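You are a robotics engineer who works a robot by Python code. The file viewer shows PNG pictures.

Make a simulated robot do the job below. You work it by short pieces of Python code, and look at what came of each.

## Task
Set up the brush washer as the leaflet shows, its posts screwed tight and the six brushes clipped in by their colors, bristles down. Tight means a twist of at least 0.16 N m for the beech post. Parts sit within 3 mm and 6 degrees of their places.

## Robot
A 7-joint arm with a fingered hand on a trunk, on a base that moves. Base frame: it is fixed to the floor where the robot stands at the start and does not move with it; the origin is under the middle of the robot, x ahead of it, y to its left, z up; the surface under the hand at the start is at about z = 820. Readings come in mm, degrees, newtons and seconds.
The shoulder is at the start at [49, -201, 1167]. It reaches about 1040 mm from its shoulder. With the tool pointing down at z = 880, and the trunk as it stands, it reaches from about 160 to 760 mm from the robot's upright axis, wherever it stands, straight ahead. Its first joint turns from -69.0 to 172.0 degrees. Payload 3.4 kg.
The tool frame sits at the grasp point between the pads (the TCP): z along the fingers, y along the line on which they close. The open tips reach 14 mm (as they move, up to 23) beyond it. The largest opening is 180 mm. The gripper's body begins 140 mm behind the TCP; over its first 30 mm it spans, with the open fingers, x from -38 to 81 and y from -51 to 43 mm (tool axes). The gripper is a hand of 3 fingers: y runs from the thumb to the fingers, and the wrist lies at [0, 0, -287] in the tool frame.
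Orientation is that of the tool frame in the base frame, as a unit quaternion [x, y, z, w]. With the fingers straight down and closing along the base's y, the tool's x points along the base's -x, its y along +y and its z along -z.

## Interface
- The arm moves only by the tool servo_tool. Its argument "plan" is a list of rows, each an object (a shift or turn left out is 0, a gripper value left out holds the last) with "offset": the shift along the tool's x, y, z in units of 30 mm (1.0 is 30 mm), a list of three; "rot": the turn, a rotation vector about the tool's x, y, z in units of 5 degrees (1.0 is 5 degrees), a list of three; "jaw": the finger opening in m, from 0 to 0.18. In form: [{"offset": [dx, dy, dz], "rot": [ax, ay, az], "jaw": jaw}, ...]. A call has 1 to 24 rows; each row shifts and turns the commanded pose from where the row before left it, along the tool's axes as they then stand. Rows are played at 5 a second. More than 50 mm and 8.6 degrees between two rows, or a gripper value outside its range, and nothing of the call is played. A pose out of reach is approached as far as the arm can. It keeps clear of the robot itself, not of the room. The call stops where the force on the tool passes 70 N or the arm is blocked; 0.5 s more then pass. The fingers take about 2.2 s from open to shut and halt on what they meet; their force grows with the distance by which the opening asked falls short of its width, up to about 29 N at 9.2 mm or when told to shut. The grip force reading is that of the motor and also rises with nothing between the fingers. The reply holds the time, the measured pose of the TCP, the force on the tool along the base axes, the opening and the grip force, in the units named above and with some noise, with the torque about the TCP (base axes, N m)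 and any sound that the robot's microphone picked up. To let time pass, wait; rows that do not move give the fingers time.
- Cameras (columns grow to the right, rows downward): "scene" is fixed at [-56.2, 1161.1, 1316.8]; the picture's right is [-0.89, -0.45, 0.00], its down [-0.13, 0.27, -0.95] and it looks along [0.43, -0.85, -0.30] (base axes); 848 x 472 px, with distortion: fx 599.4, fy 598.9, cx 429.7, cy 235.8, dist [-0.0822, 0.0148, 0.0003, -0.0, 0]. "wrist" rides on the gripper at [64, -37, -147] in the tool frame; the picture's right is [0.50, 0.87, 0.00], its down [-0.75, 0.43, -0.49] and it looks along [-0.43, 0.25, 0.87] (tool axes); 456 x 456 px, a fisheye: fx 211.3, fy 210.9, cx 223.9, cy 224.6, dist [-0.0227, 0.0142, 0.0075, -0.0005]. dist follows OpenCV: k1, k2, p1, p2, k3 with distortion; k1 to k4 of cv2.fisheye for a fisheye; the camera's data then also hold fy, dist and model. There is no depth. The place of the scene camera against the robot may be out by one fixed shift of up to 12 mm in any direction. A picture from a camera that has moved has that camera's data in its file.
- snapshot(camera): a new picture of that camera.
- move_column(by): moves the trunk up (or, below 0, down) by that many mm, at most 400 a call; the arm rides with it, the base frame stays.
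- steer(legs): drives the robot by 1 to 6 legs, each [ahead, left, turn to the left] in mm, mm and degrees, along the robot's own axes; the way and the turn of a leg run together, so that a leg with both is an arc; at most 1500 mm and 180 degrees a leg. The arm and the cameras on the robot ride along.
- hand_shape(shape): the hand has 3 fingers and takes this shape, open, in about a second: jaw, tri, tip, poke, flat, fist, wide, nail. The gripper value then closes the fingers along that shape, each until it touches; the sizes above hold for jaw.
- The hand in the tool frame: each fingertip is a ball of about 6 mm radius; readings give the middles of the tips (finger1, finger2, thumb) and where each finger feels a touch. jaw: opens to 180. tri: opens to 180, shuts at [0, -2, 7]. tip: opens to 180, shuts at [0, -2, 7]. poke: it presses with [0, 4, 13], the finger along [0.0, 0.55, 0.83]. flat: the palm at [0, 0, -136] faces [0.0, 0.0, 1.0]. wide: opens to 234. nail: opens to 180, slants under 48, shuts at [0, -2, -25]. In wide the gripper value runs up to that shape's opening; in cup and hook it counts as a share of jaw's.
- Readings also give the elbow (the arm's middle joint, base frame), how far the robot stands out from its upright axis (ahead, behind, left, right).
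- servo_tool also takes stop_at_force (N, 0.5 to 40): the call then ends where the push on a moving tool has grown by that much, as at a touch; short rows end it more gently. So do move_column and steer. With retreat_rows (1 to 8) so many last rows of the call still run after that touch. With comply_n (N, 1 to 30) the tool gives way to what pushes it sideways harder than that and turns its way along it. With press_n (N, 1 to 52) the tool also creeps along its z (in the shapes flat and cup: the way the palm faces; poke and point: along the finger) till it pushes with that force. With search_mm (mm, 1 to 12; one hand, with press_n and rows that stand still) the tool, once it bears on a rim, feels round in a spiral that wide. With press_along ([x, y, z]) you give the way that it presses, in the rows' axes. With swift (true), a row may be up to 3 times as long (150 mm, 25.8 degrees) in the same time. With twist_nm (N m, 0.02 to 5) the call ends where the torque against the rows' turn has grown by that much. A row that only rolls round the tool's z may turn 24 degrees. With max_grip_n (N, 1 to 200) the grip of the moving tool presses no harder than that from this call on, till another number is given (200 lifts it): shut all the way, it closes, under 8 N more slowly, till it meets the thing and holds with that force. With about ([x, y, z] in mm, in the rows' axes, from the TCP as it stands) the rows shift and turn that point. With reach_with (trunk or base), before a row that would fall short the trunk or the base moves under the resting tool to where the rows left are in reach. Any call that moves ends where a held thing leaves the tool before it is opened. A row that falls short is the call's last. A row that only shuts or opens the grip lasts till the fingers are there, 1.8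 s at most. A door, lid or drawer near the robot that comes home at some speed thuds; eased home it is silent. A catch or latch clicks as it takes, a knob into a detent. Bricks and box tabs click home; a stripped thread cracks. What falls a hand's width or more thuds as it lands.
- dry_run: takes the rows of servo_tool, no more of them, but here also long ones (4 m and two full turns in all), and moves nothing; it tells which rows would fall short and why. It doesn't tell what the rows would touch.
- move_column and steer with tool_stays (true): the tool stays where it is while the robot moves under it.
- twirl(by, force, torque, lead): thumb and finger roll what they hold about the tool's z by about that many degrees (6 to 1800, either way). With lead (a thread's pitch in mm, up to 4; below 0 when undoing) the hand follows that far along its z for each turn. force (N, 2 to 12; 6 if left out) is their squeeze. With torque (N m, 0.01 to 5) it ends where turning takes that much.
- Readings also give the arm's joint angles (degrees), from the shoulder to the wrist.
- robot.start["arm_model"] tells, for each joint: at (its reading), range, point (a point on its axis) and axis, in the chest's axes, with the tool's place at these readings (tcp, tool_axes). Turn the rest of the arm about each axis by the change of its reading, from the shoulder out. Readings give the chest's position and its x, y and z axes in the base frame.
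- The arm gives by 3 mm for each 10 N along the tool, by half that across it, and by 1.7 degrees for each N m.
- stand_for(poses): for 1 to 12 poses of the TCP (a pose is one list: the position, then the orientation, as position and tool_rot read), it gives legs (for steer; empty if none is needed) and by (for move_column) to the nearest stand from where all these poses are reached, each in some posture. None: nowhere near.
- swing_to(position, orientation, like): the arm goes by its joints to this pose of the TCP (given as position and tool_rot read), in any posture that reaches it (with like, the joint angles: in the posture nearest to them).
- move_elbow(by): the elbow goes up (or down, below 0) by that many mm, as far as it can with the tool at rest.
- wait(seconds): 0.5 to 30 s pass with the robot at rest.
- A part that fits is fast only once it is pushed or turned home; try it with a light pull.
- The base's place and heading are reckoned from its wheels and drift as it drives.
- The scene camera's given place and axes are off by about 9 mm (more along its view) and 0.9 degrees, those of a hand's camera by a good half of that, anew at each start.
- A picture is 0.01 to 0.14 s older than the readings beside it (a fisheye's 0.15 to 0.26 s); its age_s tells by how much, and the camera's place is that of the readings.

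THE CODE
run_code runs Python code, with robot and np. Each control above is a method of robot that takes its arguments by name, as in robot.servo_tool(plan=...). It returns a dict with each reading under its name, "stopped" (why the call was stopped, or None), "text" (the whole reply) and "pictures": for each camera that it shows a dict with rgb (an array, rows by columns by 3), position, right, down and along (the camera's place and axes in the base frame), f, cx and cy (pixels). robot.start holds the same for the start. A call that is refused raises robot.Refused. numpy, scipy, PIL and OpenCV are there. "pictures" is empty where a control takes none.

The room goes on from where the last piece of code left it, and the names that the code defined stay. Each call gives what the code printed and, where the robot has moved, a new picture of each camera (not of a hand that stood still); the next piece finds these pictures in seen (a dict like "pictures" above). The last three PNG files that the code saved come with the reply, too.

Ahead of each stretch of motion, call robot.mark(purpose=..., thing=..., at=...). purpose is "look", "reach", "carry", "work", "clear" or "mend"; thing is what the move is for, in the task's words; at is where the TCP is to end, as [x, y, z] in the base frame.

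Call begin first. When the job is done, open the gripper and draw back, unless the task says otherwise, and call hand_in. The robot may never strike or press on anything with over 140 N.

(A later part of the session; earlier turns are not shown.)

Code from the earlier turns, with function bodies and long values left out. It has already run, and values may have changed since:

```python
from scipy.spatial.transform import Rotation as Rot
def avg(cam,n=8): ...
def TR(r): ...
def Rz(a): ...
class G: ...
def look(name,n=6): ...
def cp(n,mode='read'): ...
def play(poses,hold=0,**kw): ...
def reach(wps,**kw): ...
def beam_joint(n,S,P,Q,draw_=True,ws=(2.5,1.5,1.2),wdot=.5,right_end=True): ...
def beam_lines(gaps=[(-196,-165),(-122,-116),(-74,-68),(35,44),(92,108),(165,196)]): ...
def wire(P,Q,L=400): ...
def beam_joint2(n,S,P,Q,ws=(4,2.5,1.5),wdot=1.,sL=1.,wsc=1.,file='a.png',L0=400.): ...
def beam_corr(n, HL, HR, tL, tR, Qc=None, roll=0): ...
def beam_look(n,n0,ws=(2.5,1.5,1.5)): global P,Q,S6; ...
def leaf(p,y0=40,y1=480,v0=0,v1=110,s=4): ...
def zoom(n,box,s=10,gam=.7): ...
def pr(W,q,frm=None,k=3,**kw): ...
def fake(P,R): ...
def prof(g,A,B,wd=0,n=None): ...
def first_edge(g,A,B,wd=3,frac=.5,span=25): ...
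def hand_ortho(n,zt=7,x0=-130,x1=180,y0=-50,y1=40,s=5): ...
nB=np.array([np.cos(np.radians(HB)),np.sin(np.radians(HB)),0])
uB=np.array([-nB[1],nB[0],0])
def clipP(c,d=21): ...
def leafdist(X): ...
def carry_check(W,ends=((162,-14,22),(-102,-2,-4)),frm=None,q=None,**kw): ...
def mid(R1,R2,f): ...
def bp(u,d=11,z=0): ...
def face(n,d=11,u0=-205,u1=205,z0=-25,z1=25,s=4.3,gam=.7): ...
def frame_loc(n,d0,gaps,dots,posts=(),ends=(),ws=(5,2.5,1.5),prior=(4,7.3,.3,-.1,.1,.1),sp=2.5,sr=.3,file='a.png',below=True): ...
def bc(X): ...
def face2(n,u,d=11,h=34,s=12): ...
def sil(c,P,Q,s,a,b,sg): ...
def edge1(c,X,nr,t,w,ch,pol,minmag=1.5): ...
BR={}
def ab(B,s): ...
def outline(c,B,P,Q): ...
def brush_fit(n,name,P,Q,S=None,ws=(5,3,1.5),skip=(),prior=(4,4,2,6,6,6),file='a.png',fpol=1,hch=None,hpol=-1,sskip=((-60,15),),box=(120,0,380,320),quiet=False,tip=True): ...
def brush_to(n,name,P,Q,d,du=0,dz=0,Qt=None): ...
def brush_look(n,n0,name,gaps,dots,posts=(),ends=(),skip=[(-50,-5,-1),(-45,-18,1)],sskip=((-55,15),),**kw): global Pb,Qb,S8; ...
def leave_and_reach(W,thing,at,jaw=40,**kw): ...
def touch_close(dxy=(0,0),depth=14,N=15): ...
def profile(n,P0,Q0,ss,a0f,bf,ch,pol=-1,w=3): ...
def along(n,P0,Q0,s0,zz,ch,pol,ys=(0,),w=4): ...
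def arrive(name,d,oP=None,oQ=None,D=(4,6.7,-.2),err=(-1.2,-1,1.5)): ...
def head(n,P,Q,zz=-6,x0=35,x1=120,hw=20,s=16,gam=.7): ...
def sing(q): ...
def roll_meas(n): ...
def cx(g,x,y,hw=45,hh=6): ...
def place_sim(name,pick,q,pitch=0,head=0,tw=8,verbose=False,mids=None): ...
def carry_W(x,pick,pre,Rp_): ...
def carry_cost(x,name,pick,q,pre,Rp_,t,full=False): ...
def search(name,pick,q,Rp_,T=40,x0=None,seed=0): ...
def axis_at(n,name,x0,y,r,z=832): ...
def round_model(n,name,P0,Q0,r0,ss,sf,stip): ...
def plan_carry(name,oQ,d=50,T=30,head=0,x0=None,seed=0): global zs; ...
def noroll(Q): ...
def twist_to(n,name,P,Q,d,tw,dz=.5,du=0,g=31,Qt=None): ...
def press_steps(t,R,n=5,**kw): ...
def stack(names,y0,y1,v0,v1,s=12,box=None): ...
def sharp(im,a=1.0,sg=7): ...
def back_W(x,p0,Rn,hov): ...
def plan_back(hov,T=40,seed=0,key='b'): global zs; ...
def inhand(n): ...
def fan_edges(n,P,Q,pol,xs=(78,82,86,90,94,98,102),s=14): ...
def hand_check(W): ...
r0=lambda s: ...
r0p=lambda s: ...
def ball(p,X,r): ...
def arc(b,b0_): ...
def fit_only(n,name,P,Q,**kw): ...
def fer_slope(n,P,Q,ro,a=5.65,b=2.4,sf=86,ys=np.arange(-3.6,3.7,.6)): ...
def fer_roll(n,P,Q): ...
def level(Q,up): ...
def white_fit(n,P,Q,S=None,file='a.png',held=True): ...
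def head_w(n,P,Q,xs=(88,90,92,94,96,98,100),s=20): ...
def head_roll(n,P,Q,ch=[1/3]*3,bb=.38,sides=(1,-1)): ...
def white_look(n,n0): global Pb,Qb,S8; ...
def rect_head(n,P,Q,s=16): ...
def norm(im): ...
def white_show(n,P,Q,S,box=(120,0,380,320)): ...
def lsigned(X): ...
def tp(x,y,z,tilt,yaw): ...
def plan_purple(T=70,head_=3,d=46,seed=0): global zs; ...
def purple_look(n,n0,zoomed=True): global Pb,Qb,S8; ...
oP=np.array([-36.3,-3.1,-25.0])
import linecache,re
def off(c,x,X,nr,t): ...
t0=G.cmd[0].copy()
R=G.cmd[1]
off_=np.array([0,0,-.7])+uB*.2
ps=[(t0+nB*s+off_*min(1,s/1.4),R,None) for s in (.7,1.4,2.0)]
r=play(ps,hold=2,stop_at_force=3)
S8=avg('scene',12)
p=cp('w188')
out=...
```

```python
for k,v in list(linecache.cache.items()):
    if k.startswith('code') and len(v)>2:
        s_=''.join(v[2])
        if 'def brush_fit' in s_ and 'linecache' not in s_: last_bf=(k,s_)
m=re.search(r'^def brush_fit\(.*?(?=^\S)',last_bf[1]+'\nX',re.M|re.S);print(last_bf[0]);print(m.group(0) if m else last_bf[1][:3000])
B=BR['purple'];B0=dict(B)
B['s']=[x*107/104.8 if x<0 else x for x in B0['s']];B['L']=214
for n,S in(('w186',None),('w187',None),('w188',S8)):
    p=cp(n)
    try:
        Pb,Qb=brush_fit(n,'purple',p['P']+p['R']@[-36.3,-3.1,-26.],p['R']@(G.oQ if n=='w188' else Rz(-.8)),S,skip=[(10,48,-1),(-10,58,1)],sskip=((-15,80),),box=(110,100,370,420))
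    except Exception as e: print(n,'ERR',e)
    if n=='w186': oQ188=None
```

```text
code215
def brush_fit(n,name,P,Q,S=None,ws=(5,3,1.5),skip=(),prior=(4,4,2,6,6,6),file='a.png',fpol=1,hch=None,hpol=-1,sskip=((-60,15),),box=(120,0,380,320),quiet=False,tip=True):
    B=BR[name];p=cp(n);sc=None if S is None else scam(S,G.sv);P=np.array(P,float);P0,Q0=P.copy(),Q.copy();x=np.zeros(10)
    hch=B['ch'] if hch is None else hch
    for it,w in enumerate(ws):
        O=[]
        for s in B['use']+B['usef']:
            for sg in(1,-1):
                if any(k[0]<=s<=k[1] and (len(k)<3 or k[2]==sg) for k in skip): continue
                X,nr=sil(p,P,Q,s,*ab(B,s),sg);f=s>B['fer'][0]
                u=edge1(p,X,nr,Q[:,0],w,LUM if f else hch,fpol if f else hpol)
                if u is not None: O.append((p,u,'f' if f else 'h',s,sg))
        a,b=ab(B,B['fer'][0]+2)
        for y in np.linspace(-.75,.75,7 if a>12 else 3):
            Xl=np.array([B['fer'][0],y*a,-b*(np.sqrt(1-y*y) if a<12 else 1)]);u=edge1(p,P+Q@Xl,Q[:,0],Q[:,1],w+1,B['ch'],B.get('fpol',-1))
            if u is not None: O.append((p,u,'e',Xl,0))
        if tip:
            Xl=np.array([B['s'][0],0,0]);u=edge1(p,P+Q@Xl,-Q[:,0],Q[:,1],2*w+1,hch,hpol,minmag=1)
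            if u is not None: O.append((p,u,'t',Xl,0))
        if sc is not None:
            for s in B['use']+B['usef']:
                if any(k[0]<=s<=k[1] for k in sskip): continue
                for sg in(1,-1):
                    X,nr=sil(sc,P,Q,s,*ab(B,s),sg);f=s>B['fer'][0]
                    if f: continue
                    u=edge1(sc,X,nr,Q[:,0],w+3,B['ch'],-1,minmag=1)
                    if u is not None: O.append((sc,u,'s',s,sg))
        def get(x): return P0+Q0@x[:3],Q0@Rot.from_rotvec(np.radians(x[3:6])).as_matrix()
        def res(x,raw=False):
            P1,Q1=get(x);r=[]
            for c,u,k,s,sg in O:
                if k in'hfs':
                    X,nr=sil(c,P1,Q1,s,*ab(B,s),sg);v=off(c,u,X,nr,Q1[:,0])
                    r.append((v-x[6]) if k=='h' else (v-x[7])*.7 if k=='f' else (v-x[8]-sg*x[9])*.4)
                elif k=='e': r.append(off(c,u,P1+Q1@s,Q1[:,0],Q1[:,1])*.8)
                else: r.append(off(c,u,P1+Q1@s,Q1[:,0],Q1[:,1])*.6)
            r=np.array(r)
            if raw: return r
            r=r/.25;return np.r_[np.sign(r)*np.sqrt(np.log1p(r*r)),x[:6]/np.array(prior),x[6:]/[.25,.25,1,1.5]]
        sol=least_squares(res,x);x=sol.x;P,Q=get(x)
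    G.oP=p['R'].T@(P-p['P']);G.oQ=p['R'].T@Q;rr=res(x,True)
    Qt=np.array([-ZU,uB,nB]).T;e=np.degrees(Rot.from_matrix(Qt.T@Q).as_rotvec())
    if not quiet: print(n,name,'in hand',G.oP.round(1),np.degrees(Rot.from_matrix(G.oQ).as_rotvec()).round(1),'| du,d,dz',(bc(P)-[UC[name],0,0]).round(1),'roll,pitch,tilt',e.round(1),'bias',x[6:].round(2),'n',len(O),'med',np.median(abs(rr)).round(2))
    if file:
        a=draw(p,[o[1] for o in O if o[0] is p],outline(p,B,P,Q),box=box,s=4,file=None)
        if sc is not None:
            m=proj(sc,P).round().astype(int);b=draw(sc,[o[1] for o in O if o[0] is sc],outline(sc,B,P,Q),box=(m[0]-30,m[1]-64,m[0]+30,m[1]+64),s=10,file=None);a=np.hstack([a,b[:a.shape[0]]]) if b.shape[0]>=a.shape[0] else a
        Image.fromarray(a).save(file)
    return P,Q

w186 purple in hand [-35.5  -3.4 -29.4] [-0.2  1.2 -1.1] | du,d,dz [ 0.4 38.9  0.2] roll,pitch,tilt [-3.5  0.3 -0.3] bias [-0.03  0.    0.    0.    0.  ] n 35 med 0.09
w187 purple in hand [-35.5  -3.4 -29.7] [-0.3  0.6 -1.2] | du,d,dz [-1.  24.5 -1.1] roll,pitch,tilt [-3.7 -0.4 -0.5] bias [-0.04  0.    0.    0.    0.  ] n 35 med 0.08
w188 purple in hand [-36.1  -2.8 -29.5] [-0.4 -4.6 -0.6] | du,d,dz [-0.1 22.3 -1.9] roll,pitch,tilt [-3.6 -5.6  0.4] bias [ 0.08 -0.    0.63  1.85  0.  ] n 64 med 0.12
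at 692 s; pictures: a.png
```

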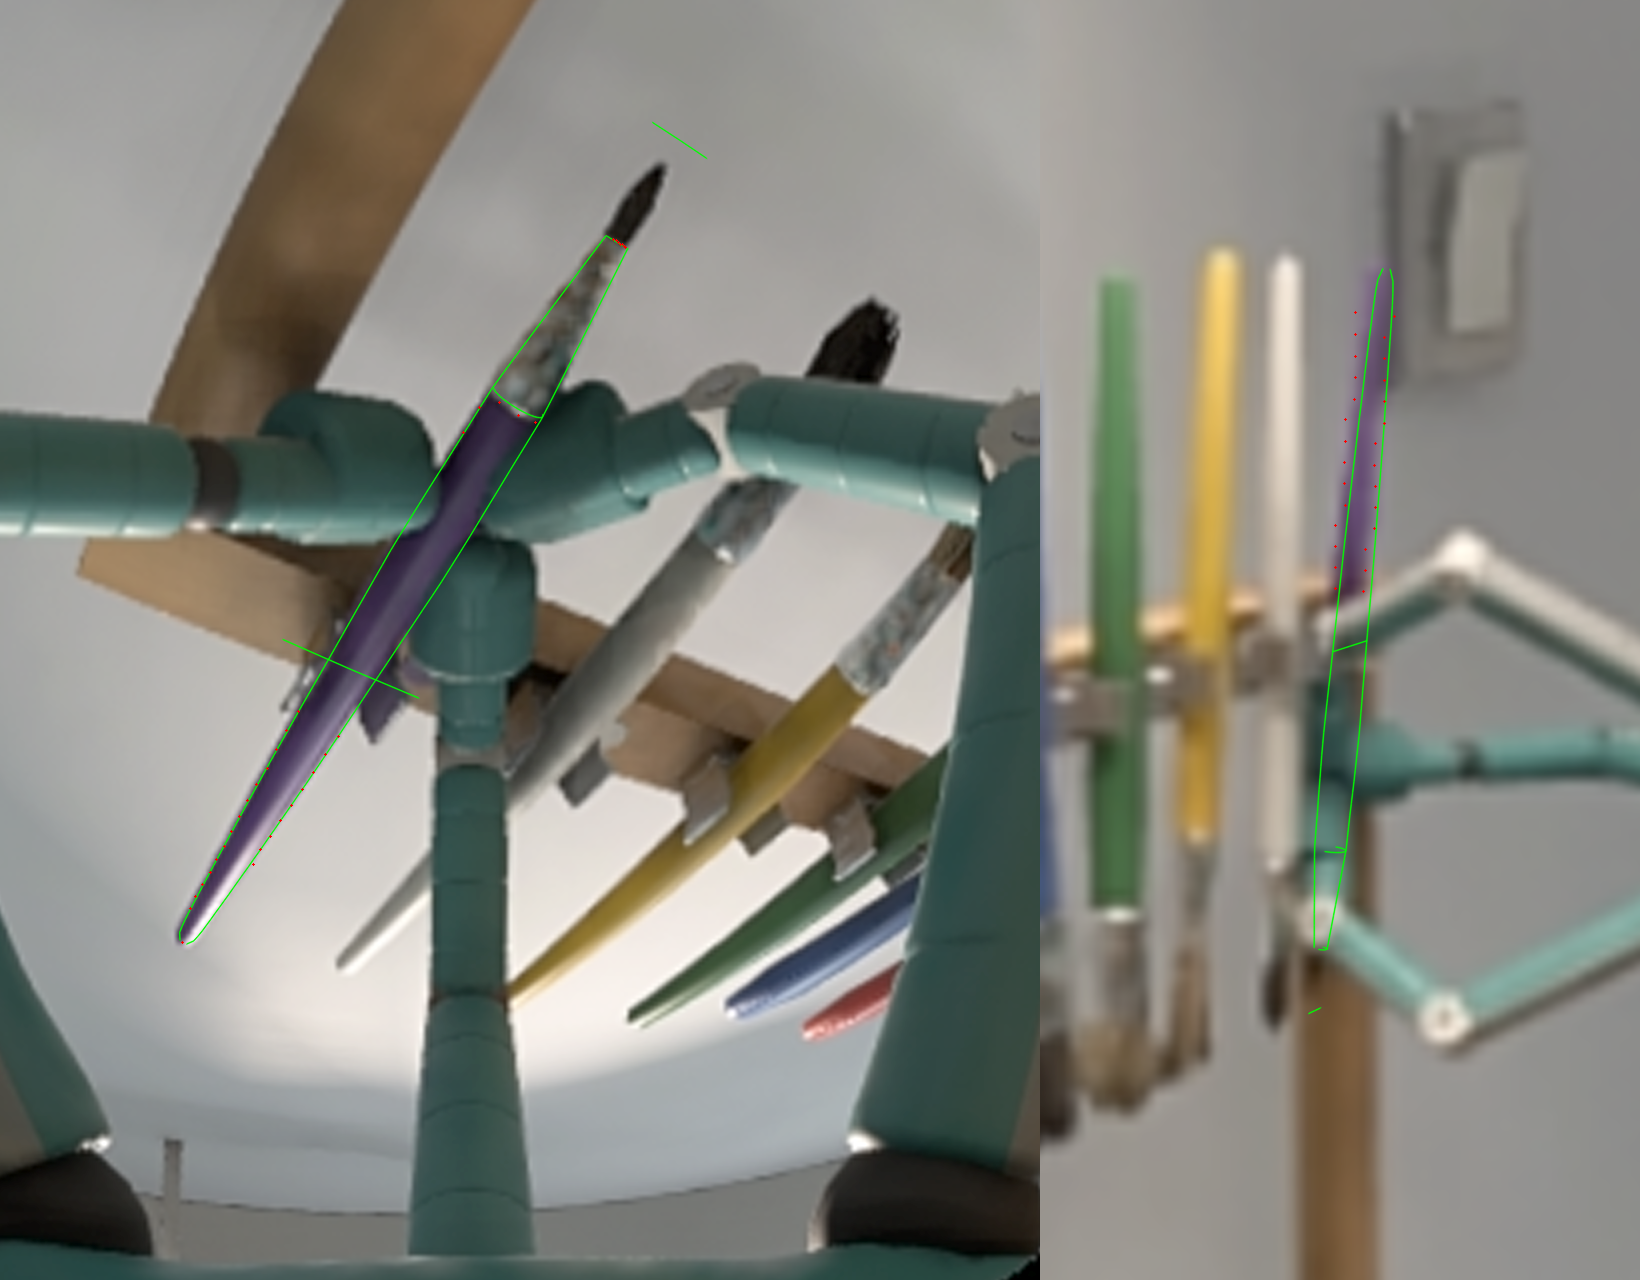

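```python
p=cp('w188');t0,R0_=G.cmd
C=t0+R0_@np.array([-36.2,-3,-28.5])   # the brush's middle, at the clip
dR=Rot.from_rotvec(uB*np.radians(6)).as_matrix()
sh=-nB*2.5+np.array([0,0,1.0])
t=C+dR@(t0-C)+sh;R=dR@R0_
print(t,R[:,2],reach([(t,R),(t+nB*5,R)]))
robot.mark(purpose='mend',thing='purple brush',at=[float(x) for x in t])
ps=[]
for f,g in((.1,.6),(.35,.9),(.65,1),(.9,1),(1,1)):
    d_=Rot.from_rotvec(uB*np.radians(6*f)).as_matrix();ps.append((C+d_@(t0-C)+sh*g,d_@R0_,0.))
r=play(ps,hold=3,stop_at_force=3,max_grip_n=18)
look('w189',12);S8=avg('scene',12);purple_look('w189','w188')
```

```text
[ 775.49790274 -363.81082355 1057.65165668] [ 0.987929    0.12344018 -0.09358858] True
t 693.7 p [ 778.8 -364.3 1062.2] z [ 0.992  0.126 -0.014] y [-0.125  0.992  0.019] F [0.0, 0.1, 0.7] T [-0.02, 0.0, -0.03] open 10.5 gf 17.8 stop stopped in row 4: the force on the tool changed by as much as was asked; the commanded pose now lies on the row's line, as far along as the tool got
   q [81.6, 67.2, -119.1, 59.3, -106.0, -37.6, 118.6] tips [[5.4, 5.0, -26.5], [-6.4, 5.8, -27.0], [-0.1, -11.2, -27.0]] {'touch': [[4.8, 1.7, -26.6], [-5.0, 2.0, -25.7], [0.5, -8.3, -26.6]]}
   err [-1.  -0.8  1.6] [ 0.18 -2.45  0.12]
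w189 [ 779.5 -364.3 1060.6]
w189 D [ 5.64  6.61 -1.1  -0.04  0.11  0.01  0.1   0.2 ] 4 21 0 med 0.08 dots []
white ferrule end [88.1 89.2 89.9] white end [106.  106.2 106.3] yellow ferrule top [45.4 45.1 45. ]
w189 purple in hand [-36.2  -3.4 -31.3] [-0.6 -2.9  0. ] | du,d,dz [-0.5 24.5 -1.9] roll,pitch,tilt [-3.8 -2.   1.2] bias [-0.03  0.    0.77  2.57  0.  ] n 59 med 0.09
at 694 s; pictures: scene, wrist, a.png, b.png
```

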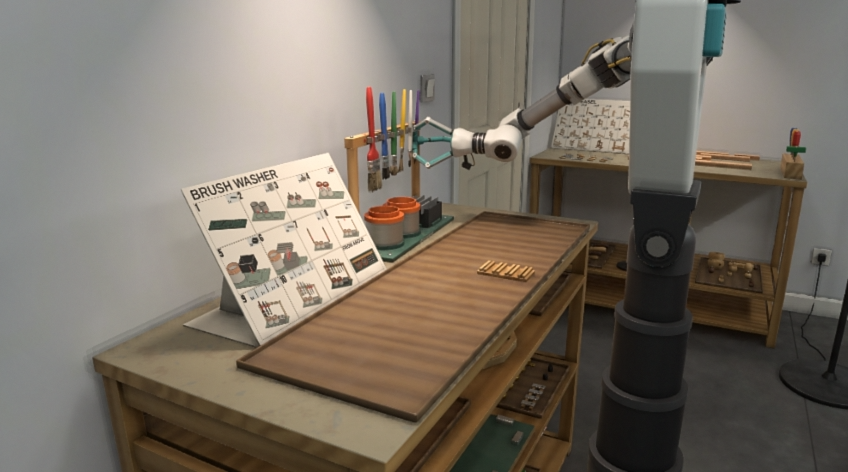

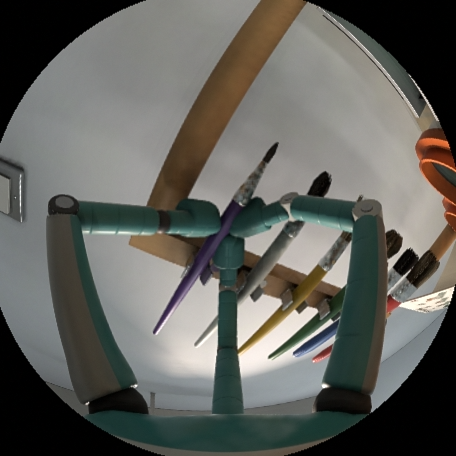

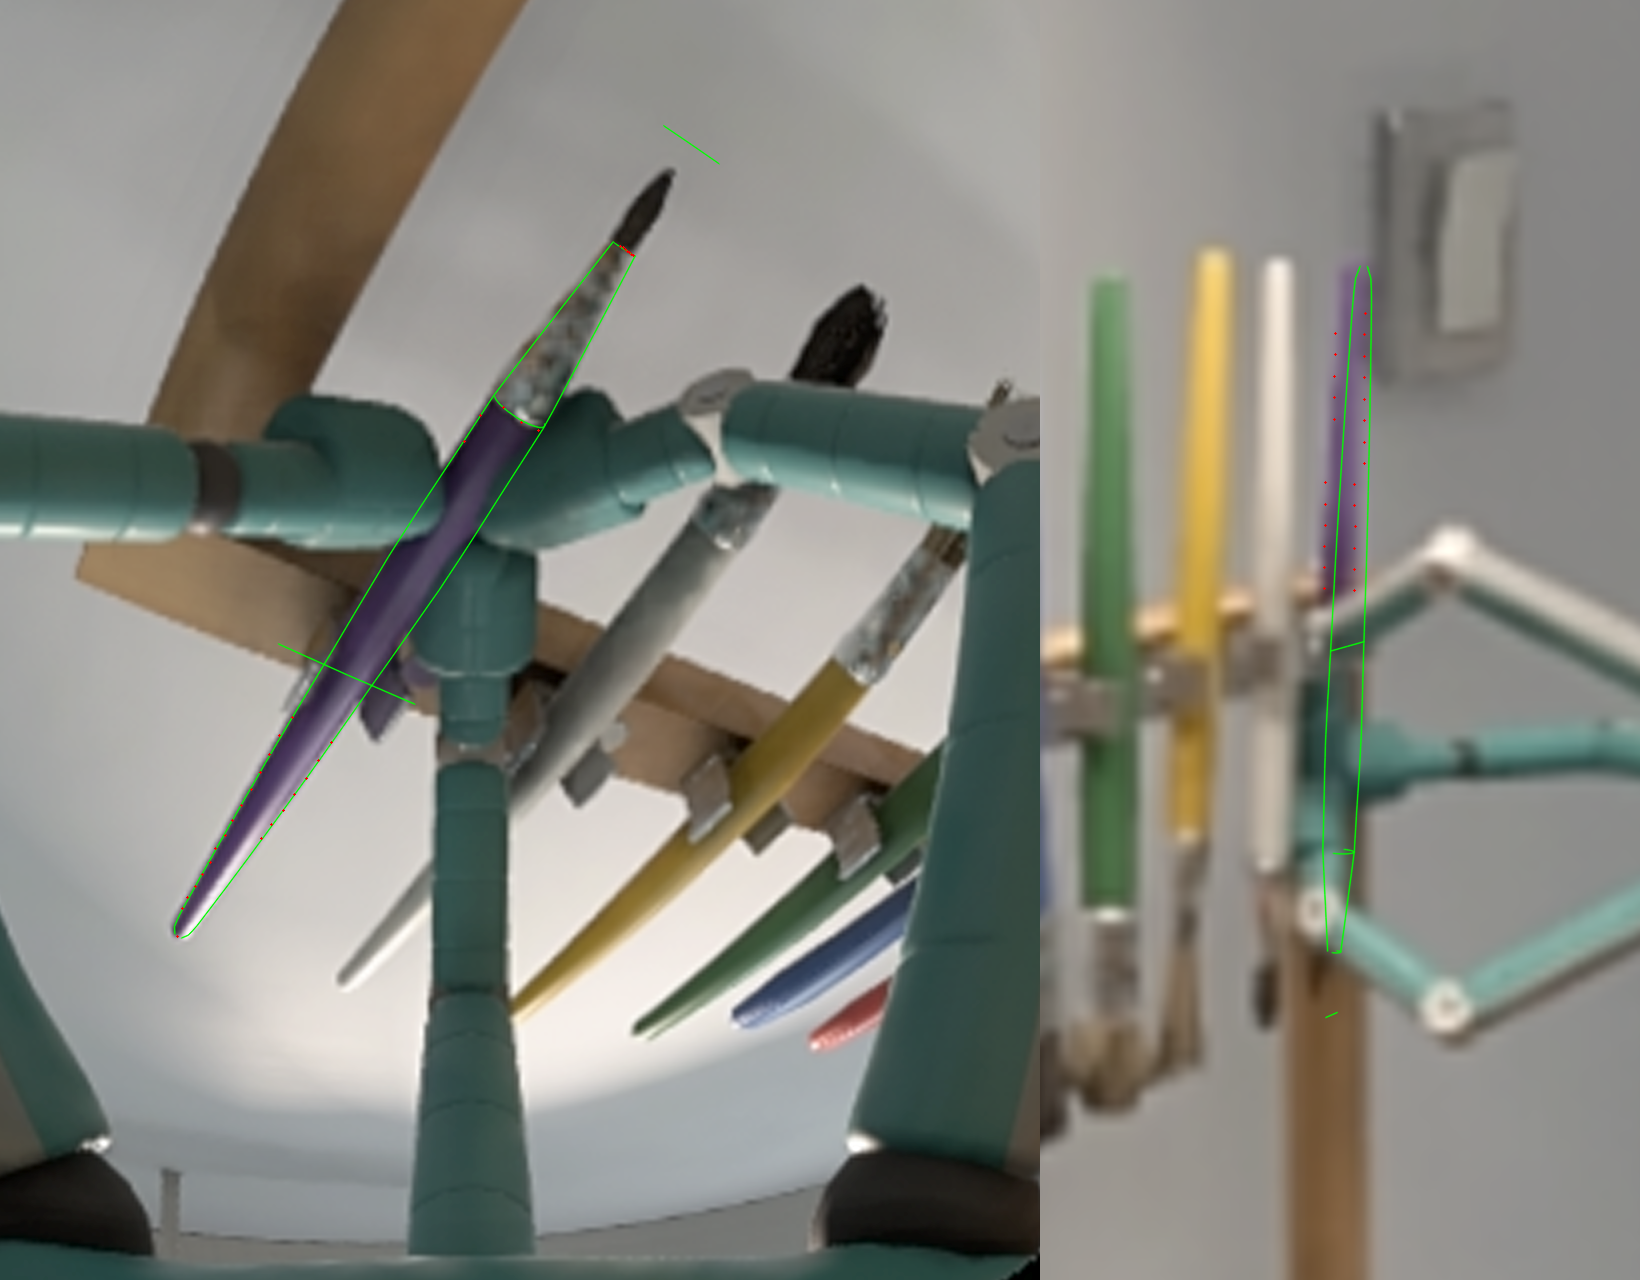

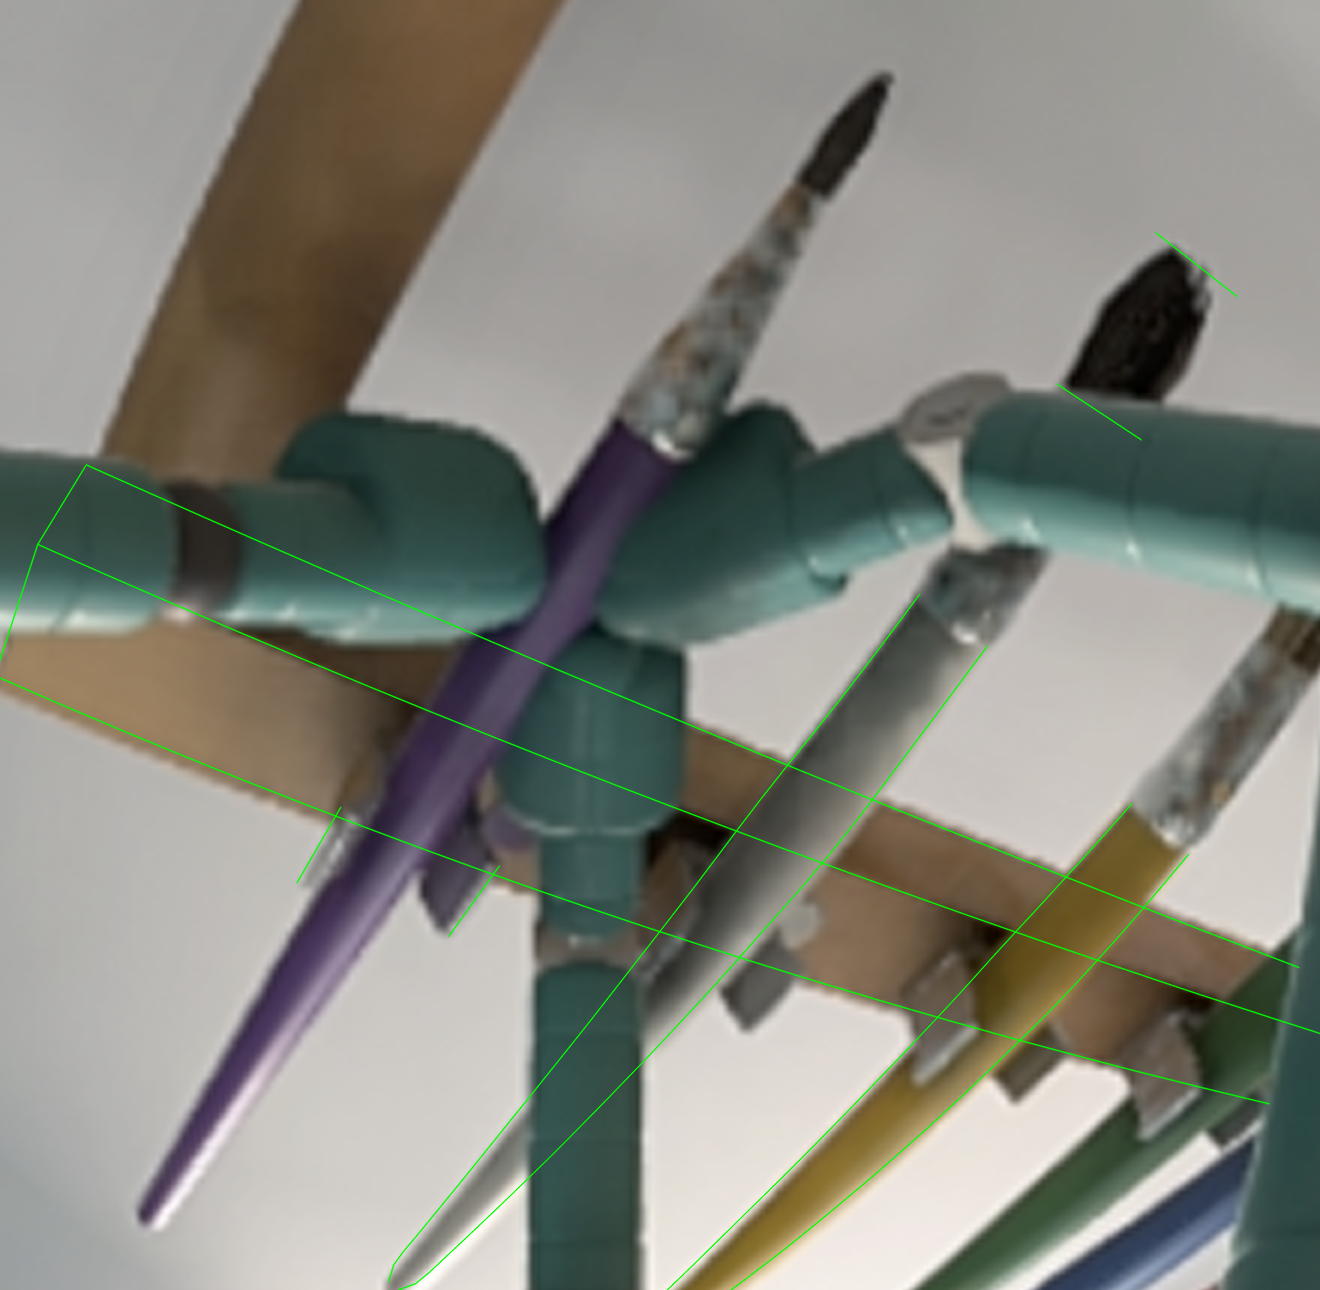

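```python
print(r['text'])
r2=robot.wait(seconds=1);print(r2['text'])
pm,Rm=TR(r2);print(G.cmd[0],pm,Rot.from_matrix(Rm@G.cmd[1].T).as_rotvec(degrees=True))
```

```text
time_s: 693.7
position: [778.8, -364.3, 1062.2]
tool_rot: [-0.038, 0.711, 0.051, 0.7]
force: [0.0, 0.1, 0.7]
wrist_torque: [-0.02, 0.0, -0.03]
opening: 10.5
gripper_force: 17.8
shape: nail
fingertips: [[5.4, 5.0, -26.5], [-6.4, 5.8, -27.0], [-0.1, -11.2, -27.0]]
touch: [[4.8, 1.7, -26.6], [-5.0, 2.0, -25.7], [0.5, -8.3, -26.6]]
joint angles: [81.6, 67.2, -119.1, 59.3, -106.0, -37.6, 118.6]
elbow: [213.3, -355.2, 1289.9]
joints allow a turn about the tool's z of: [50.0, -300.0]
trunk travel left (down, up): [-437.0, 106.0]
robot x, y, heading: [22.5, 188.3, -0.3]
stands out: [744.0, 277.0, 270.0, 702.0]
chest position: [25.0, 178.9, 1330.6]
chest axes: [[1.0, -0.0026, -0.009], [0.0027, 1.0, 0.0065], [0.009, -0.0066, 0.9999]]
stopped in row 4: the force on the tool changed by as much as was asked; the commanded pose now lies on the row's line, as far along as the tool got
time_s: 694.7
position: [778.7, -364.3, 1061.9]
tool_rot: [-0.04, 0.71, 0.051, 0.701]
force: [0.2, 0.1, -0.5]
mean force: [0.0, -0.12, -0.15]
wrist_torque: [-0.01, 0.03, 0.01]
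opening: 10.6
gripper_force: 17.9
shape: nail
fingertips: [[5.4, 5.0, -26.5], [-6.4, 5.8, -27.0], [-0.1, -11.2, -27.0]]
touch: [[4.8, 0.9, -26.4], [-5.1, 1.7, -25.9], [-0.5, -8.2, -27.7]]
joint angles: [81.5, 67.1, -119.1, 59.3, -105.9, -37.6, 118.4]
elbow: [213.3, -355.2, 1289.9]
trunk travel left (down, up): [-437.0, 106.0]
robot x, y, heading: [22.4, 188.3, -0.2]
stands out: [744.0, 277.0, 270.0, 702.0]
chest position: [24.9, 178.9, 1330.6]
chest axes: [[1.0, -0.0025, -0.009], [0.0026, 1.0, 0.0065], [0.009, -0.0065, 0.9999]]
[ 779.83966061 -363.49884079 1060.57788857] [ 778.7 -364.3 1061.9] [ 0.02806344 -2.61992073  0.2822405 ]
at 695 s; pictures: scene, wrist
```

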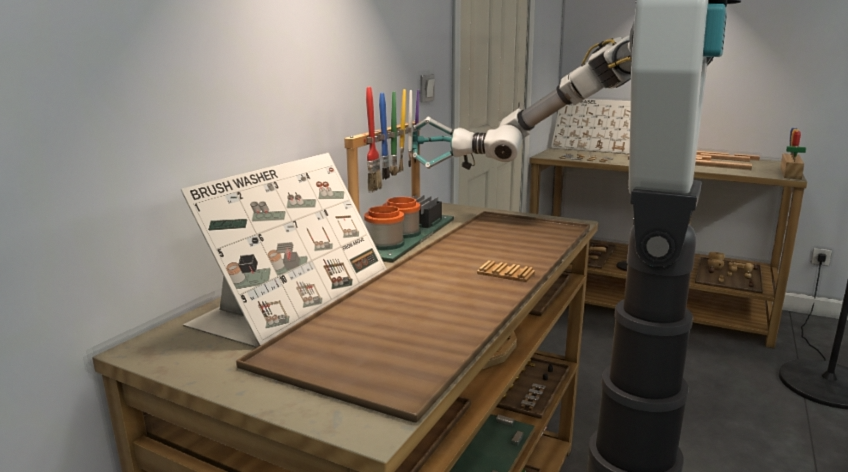

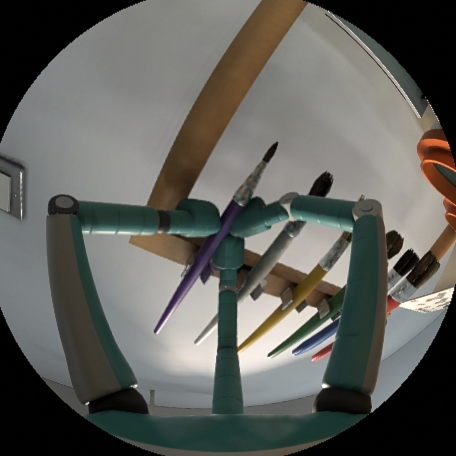

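```python
Rm_=Rot.from_rotvec(np.radians([0,.3,-.1])).as_matrix()@Rm
G.cmd=(np.array([779.3,-363.8,1060.6]),Rm_);t0,R0_=G.cmd
C=t0+R0_@np.array([-36.2,-3,-28.5])
ps=[]
for a,s,z in((.5,.1,.3),(1.2,.3,.6),(1.9,.7,.8),(2.4,1.3,.8),(2.5,2.0,.8),(2.5,2.6,.8)):
    d_=Rot.from_rotvec(uB*np.radians(a)).as_matrix();ps.append((C+d_@(t0-C)+nB*s+[0,0,z],d_@R0_,None))
robot.mark(purpose='work',thing='purple brush',at=[float(x) for x in ps[-1][0]])
r=play(ps,hold=3,stop_at_force=5)
print(r.get('heard'))
look('w190',12);S8=avg('scene',12);purple_look('w190','w189')
```

```text
t 696.7 p [ 779.7 -364.6 1060.6] z [ 0.99   0.13  -0.054] y [-0.129  0.991  0.021] F [-1.2, -1.5, -0.6] T [0.04, -0.06, 0.02] open 10.8 gf 18.0 stop None
   q [83.9, 67.7, -120.1, 60.5, -108.2, -34.3, 120.3] tips [[5.6, 3.7, -25.6], [-6.3, 4.2, -27.2], [-0.1, -11.2, -27.0]] {'mean force': [-0.96, -1.11, -0.18], 'touch': [[5.2, 1.6, -25.5], [-5.0, 0.9, -26.8], [0.4, -9.0, -26.8]]}
   err [-0.6 -0.9  0.4] [ 0.11 -0.36  0.2 ]
None
w190 [ 780.4 -363.5 1058.8]
w190 D [ 4.26  6.6   0.76 -0.16  0.03  0.15 -0.01  0.26] 3 21 0 med 0.13 dots []
white ferrule end [86.5 87.5 88.1] white end [106.3 106.3 106.4] yellow ferrule top [44.6 44.5 44.4]
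w190 purple in hand [-36.3  -3.4 -30.4] [-0.5 -3.9  0. ] | du,d,dz [-0.3 22.5 -0.5] roll,pitch,tilt [-4.  -0.7  1.1] bias [0.04 0.   1.1  2.1  0.  ] n 62 med 0.06
at 697 s; pictures: scene, wrist, a.png, b.png
```

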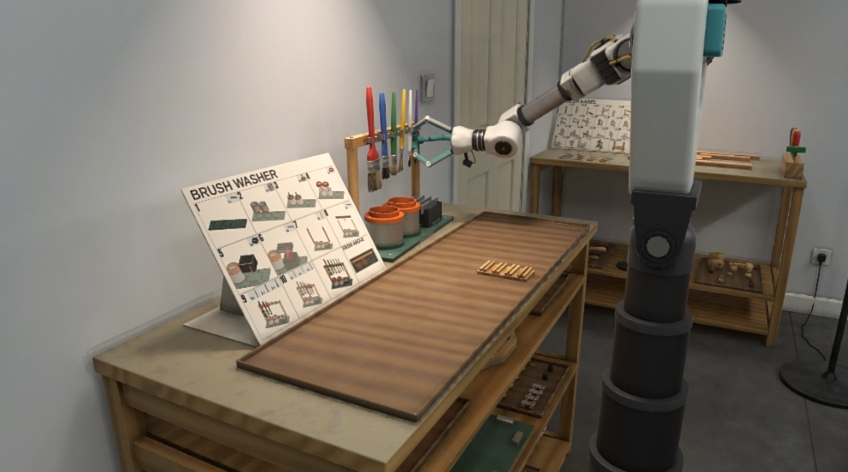

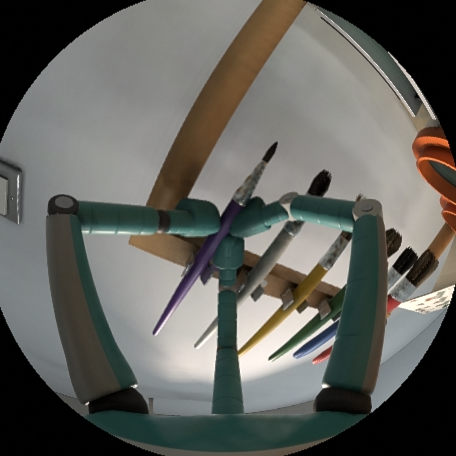

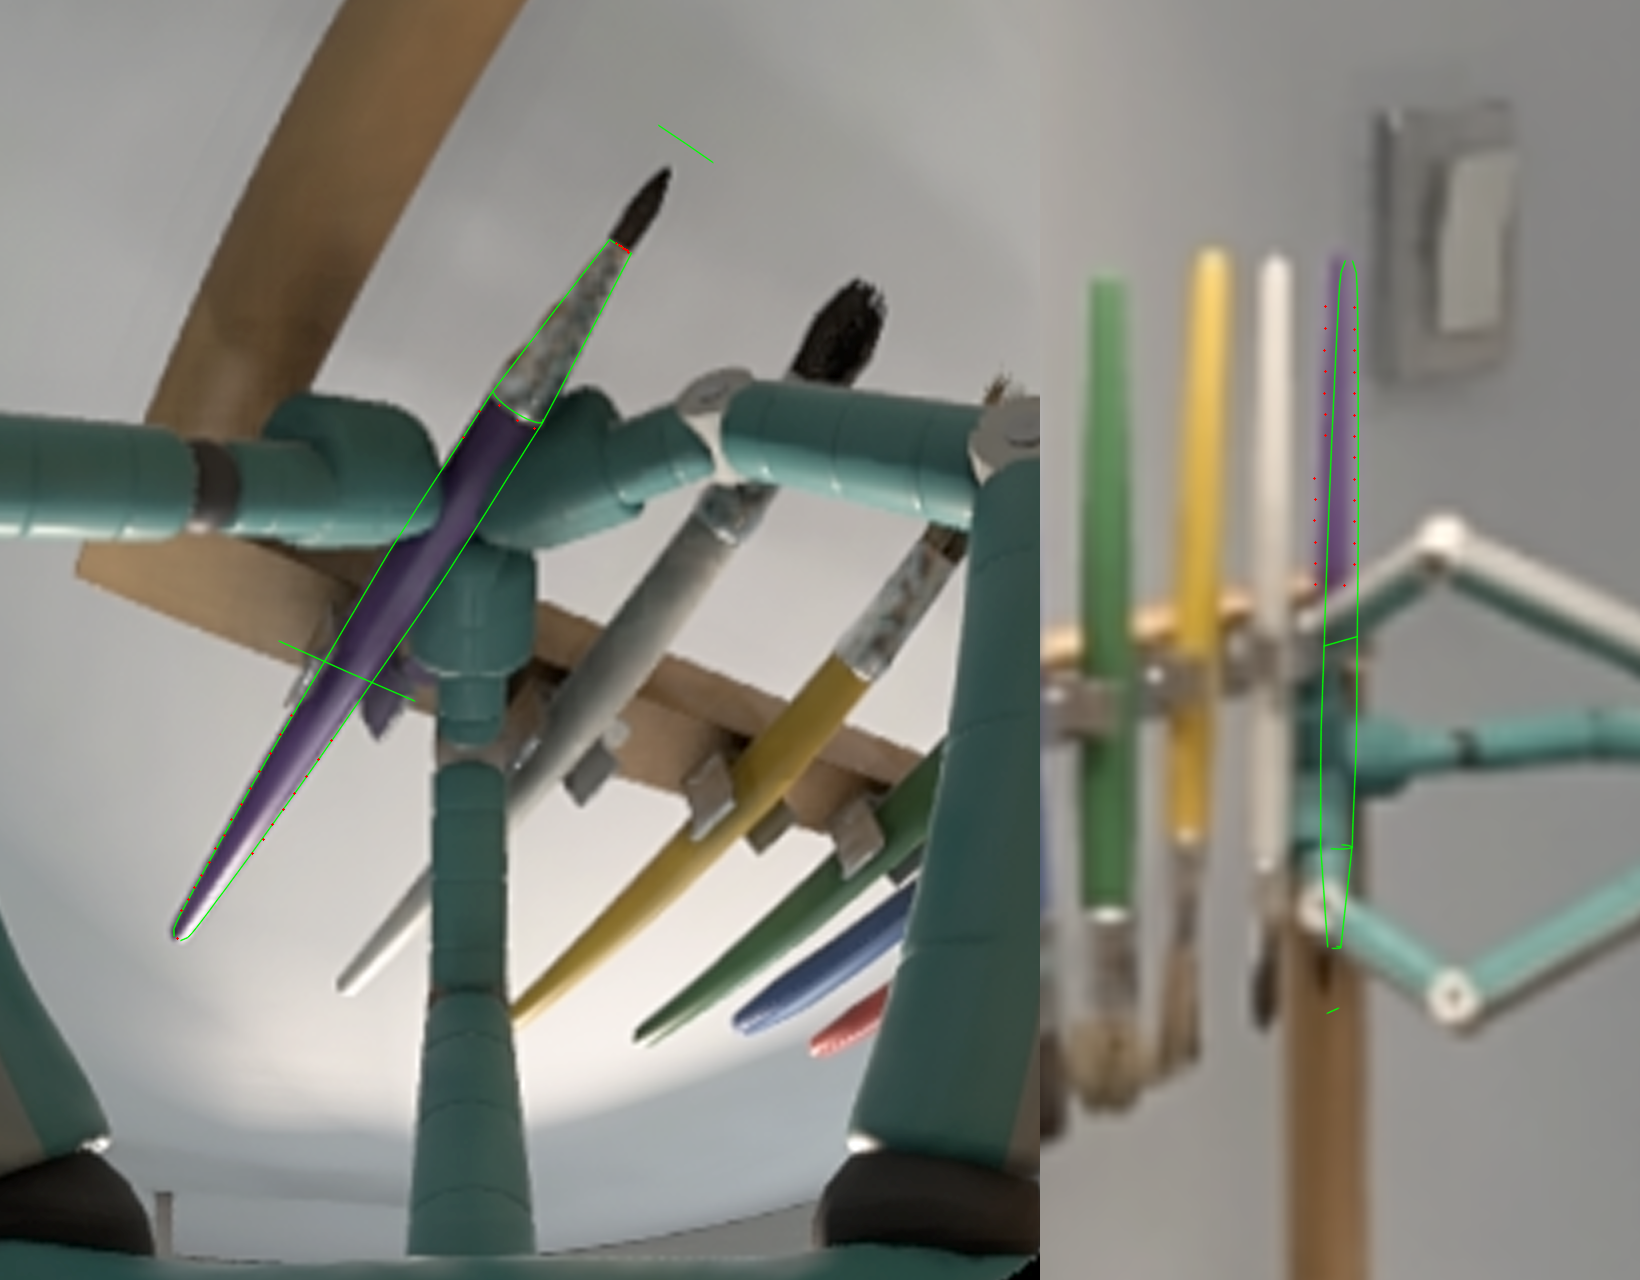

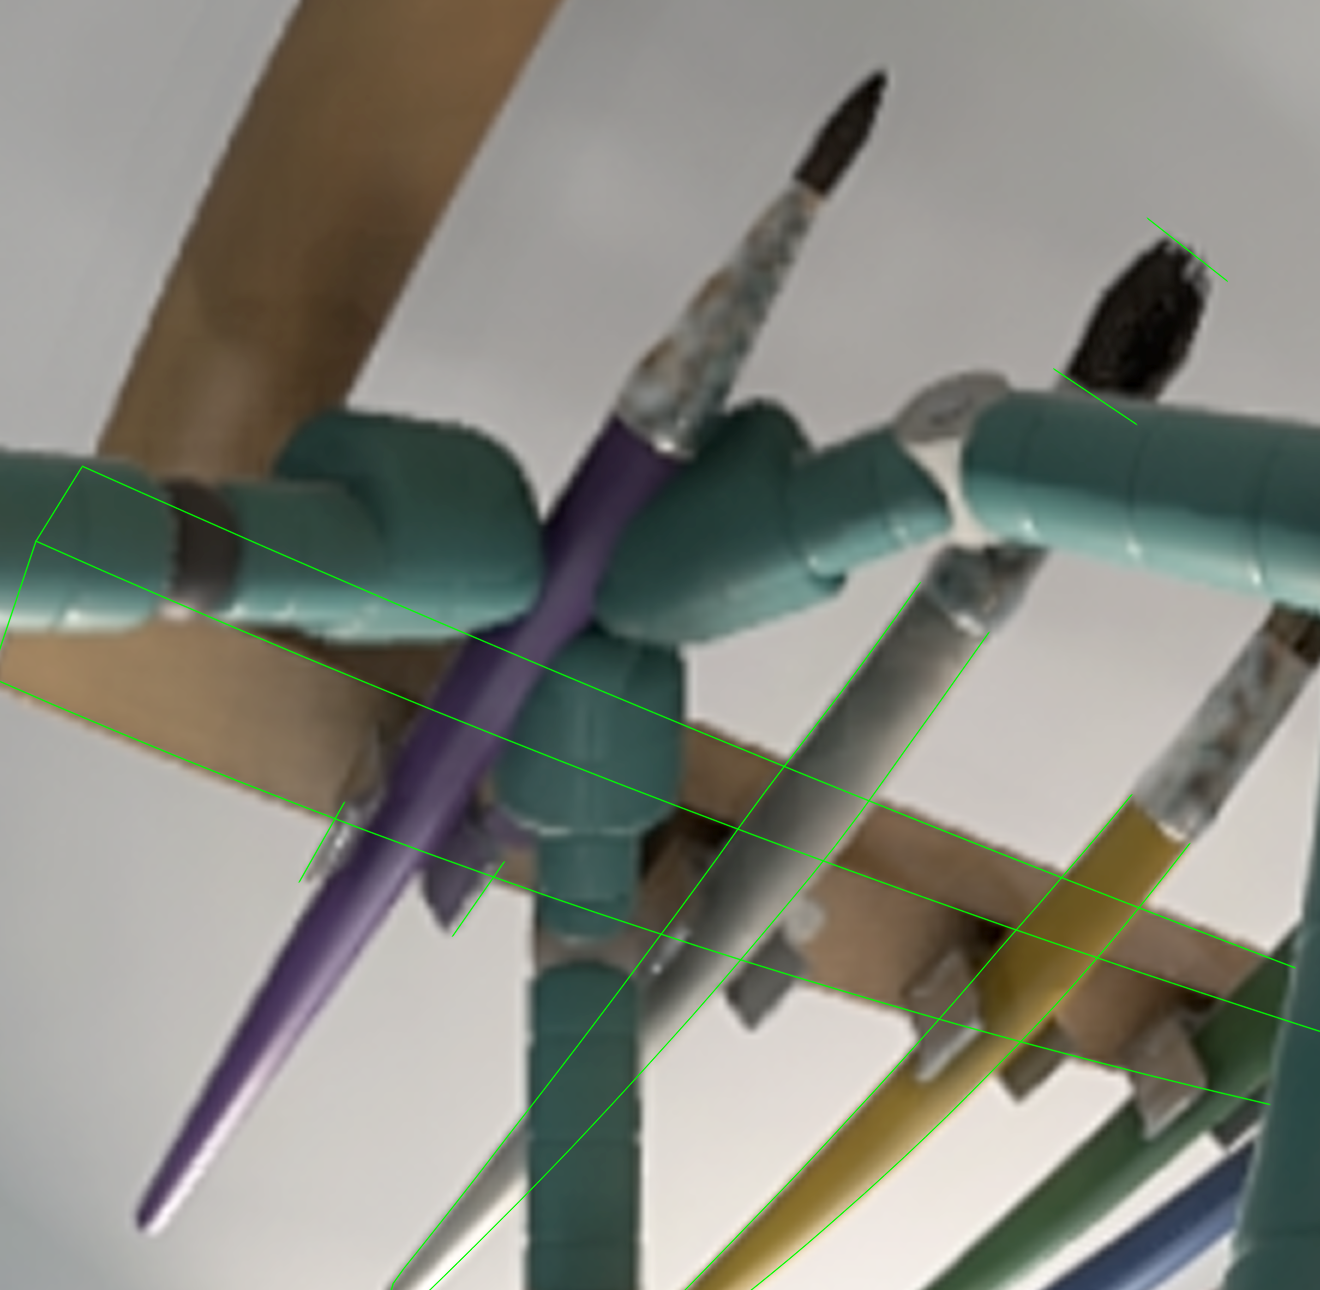

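```python
t0,R0_=G.cmd
C=t0+R0_@np.array([-36.2,-3,-29.])
ps=[]
for a,s,u in((.2,.2,-.3),(.5,.6,-.6),(.8,1.1,-.6),(1,1.6,-.6)):
    d_=Rot.from_rotvec(uB*np.radians(a)).as_matrix();ps.append((C+d_@(t0-C)+nB*s+uB*u,d_@R0_,0.))
robot.mark(purpose='work',thing='purple brush',at=[float(x) for x in ps[-1][0]])
r=play(ps,hold=3,stop_at_force=5,max_grip_n=26)
print(r.get('heard'))
look('w191',12);S8=avg('scene',12);purple_look('w191','w190')
```

```text
t 698.3 p [ 781.3 -364.5 1060.4] z [ 0.989  0.129 -0.072] y [-0.128  0.992  0.023] F [-1.2, 0.9, 0.2] T [-0.05, -0.04, -0.04] open 10.4 gf 25.7 stop None
   q [85.1, 67.8, -120.8, 60.7, -109.5, -32.8, 121.9] tips [[5.0, 4.3, -26.5], [-5.3, 3.8, -28.3], [-0.7, -11.4, -27.0]] {'mean force': [-1.43, 0.28, -0.52], 'touch': [[4.6, 0.5, -26.1], [-4.0, 1.7, -26.7], [-0.1, -8.7, -27.6]]}
   err [ 0.  -0.2  0.6] [ 0.2  -0.3   0.13]
None
w191 [ 782.6 -364.2 1059.7]
w191 D [ 4.58  6.05  0.5  -0.07  0.05  0.14  0.04  0.26] 3 21 0 med 0.09 dots []
white ferrule end [86.2 87.2 87.9] white end [105.9 105.8 106.2] yellow ferrule top [44.9 45.  45.1]
w191 purple in hand [-36.   -2.  -32.1] [-0.4 -7.  -1.7] | du,d,dz [-0.  21.5  0. ] roll,pitch,tilt [-3.9 -2.8 -0.3] bias [ 0.05 -0.    0.7   1.6   0.  ] n 65 med 0.13
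at 698 s; pictures: scene, wrist, a.png, b.png
```

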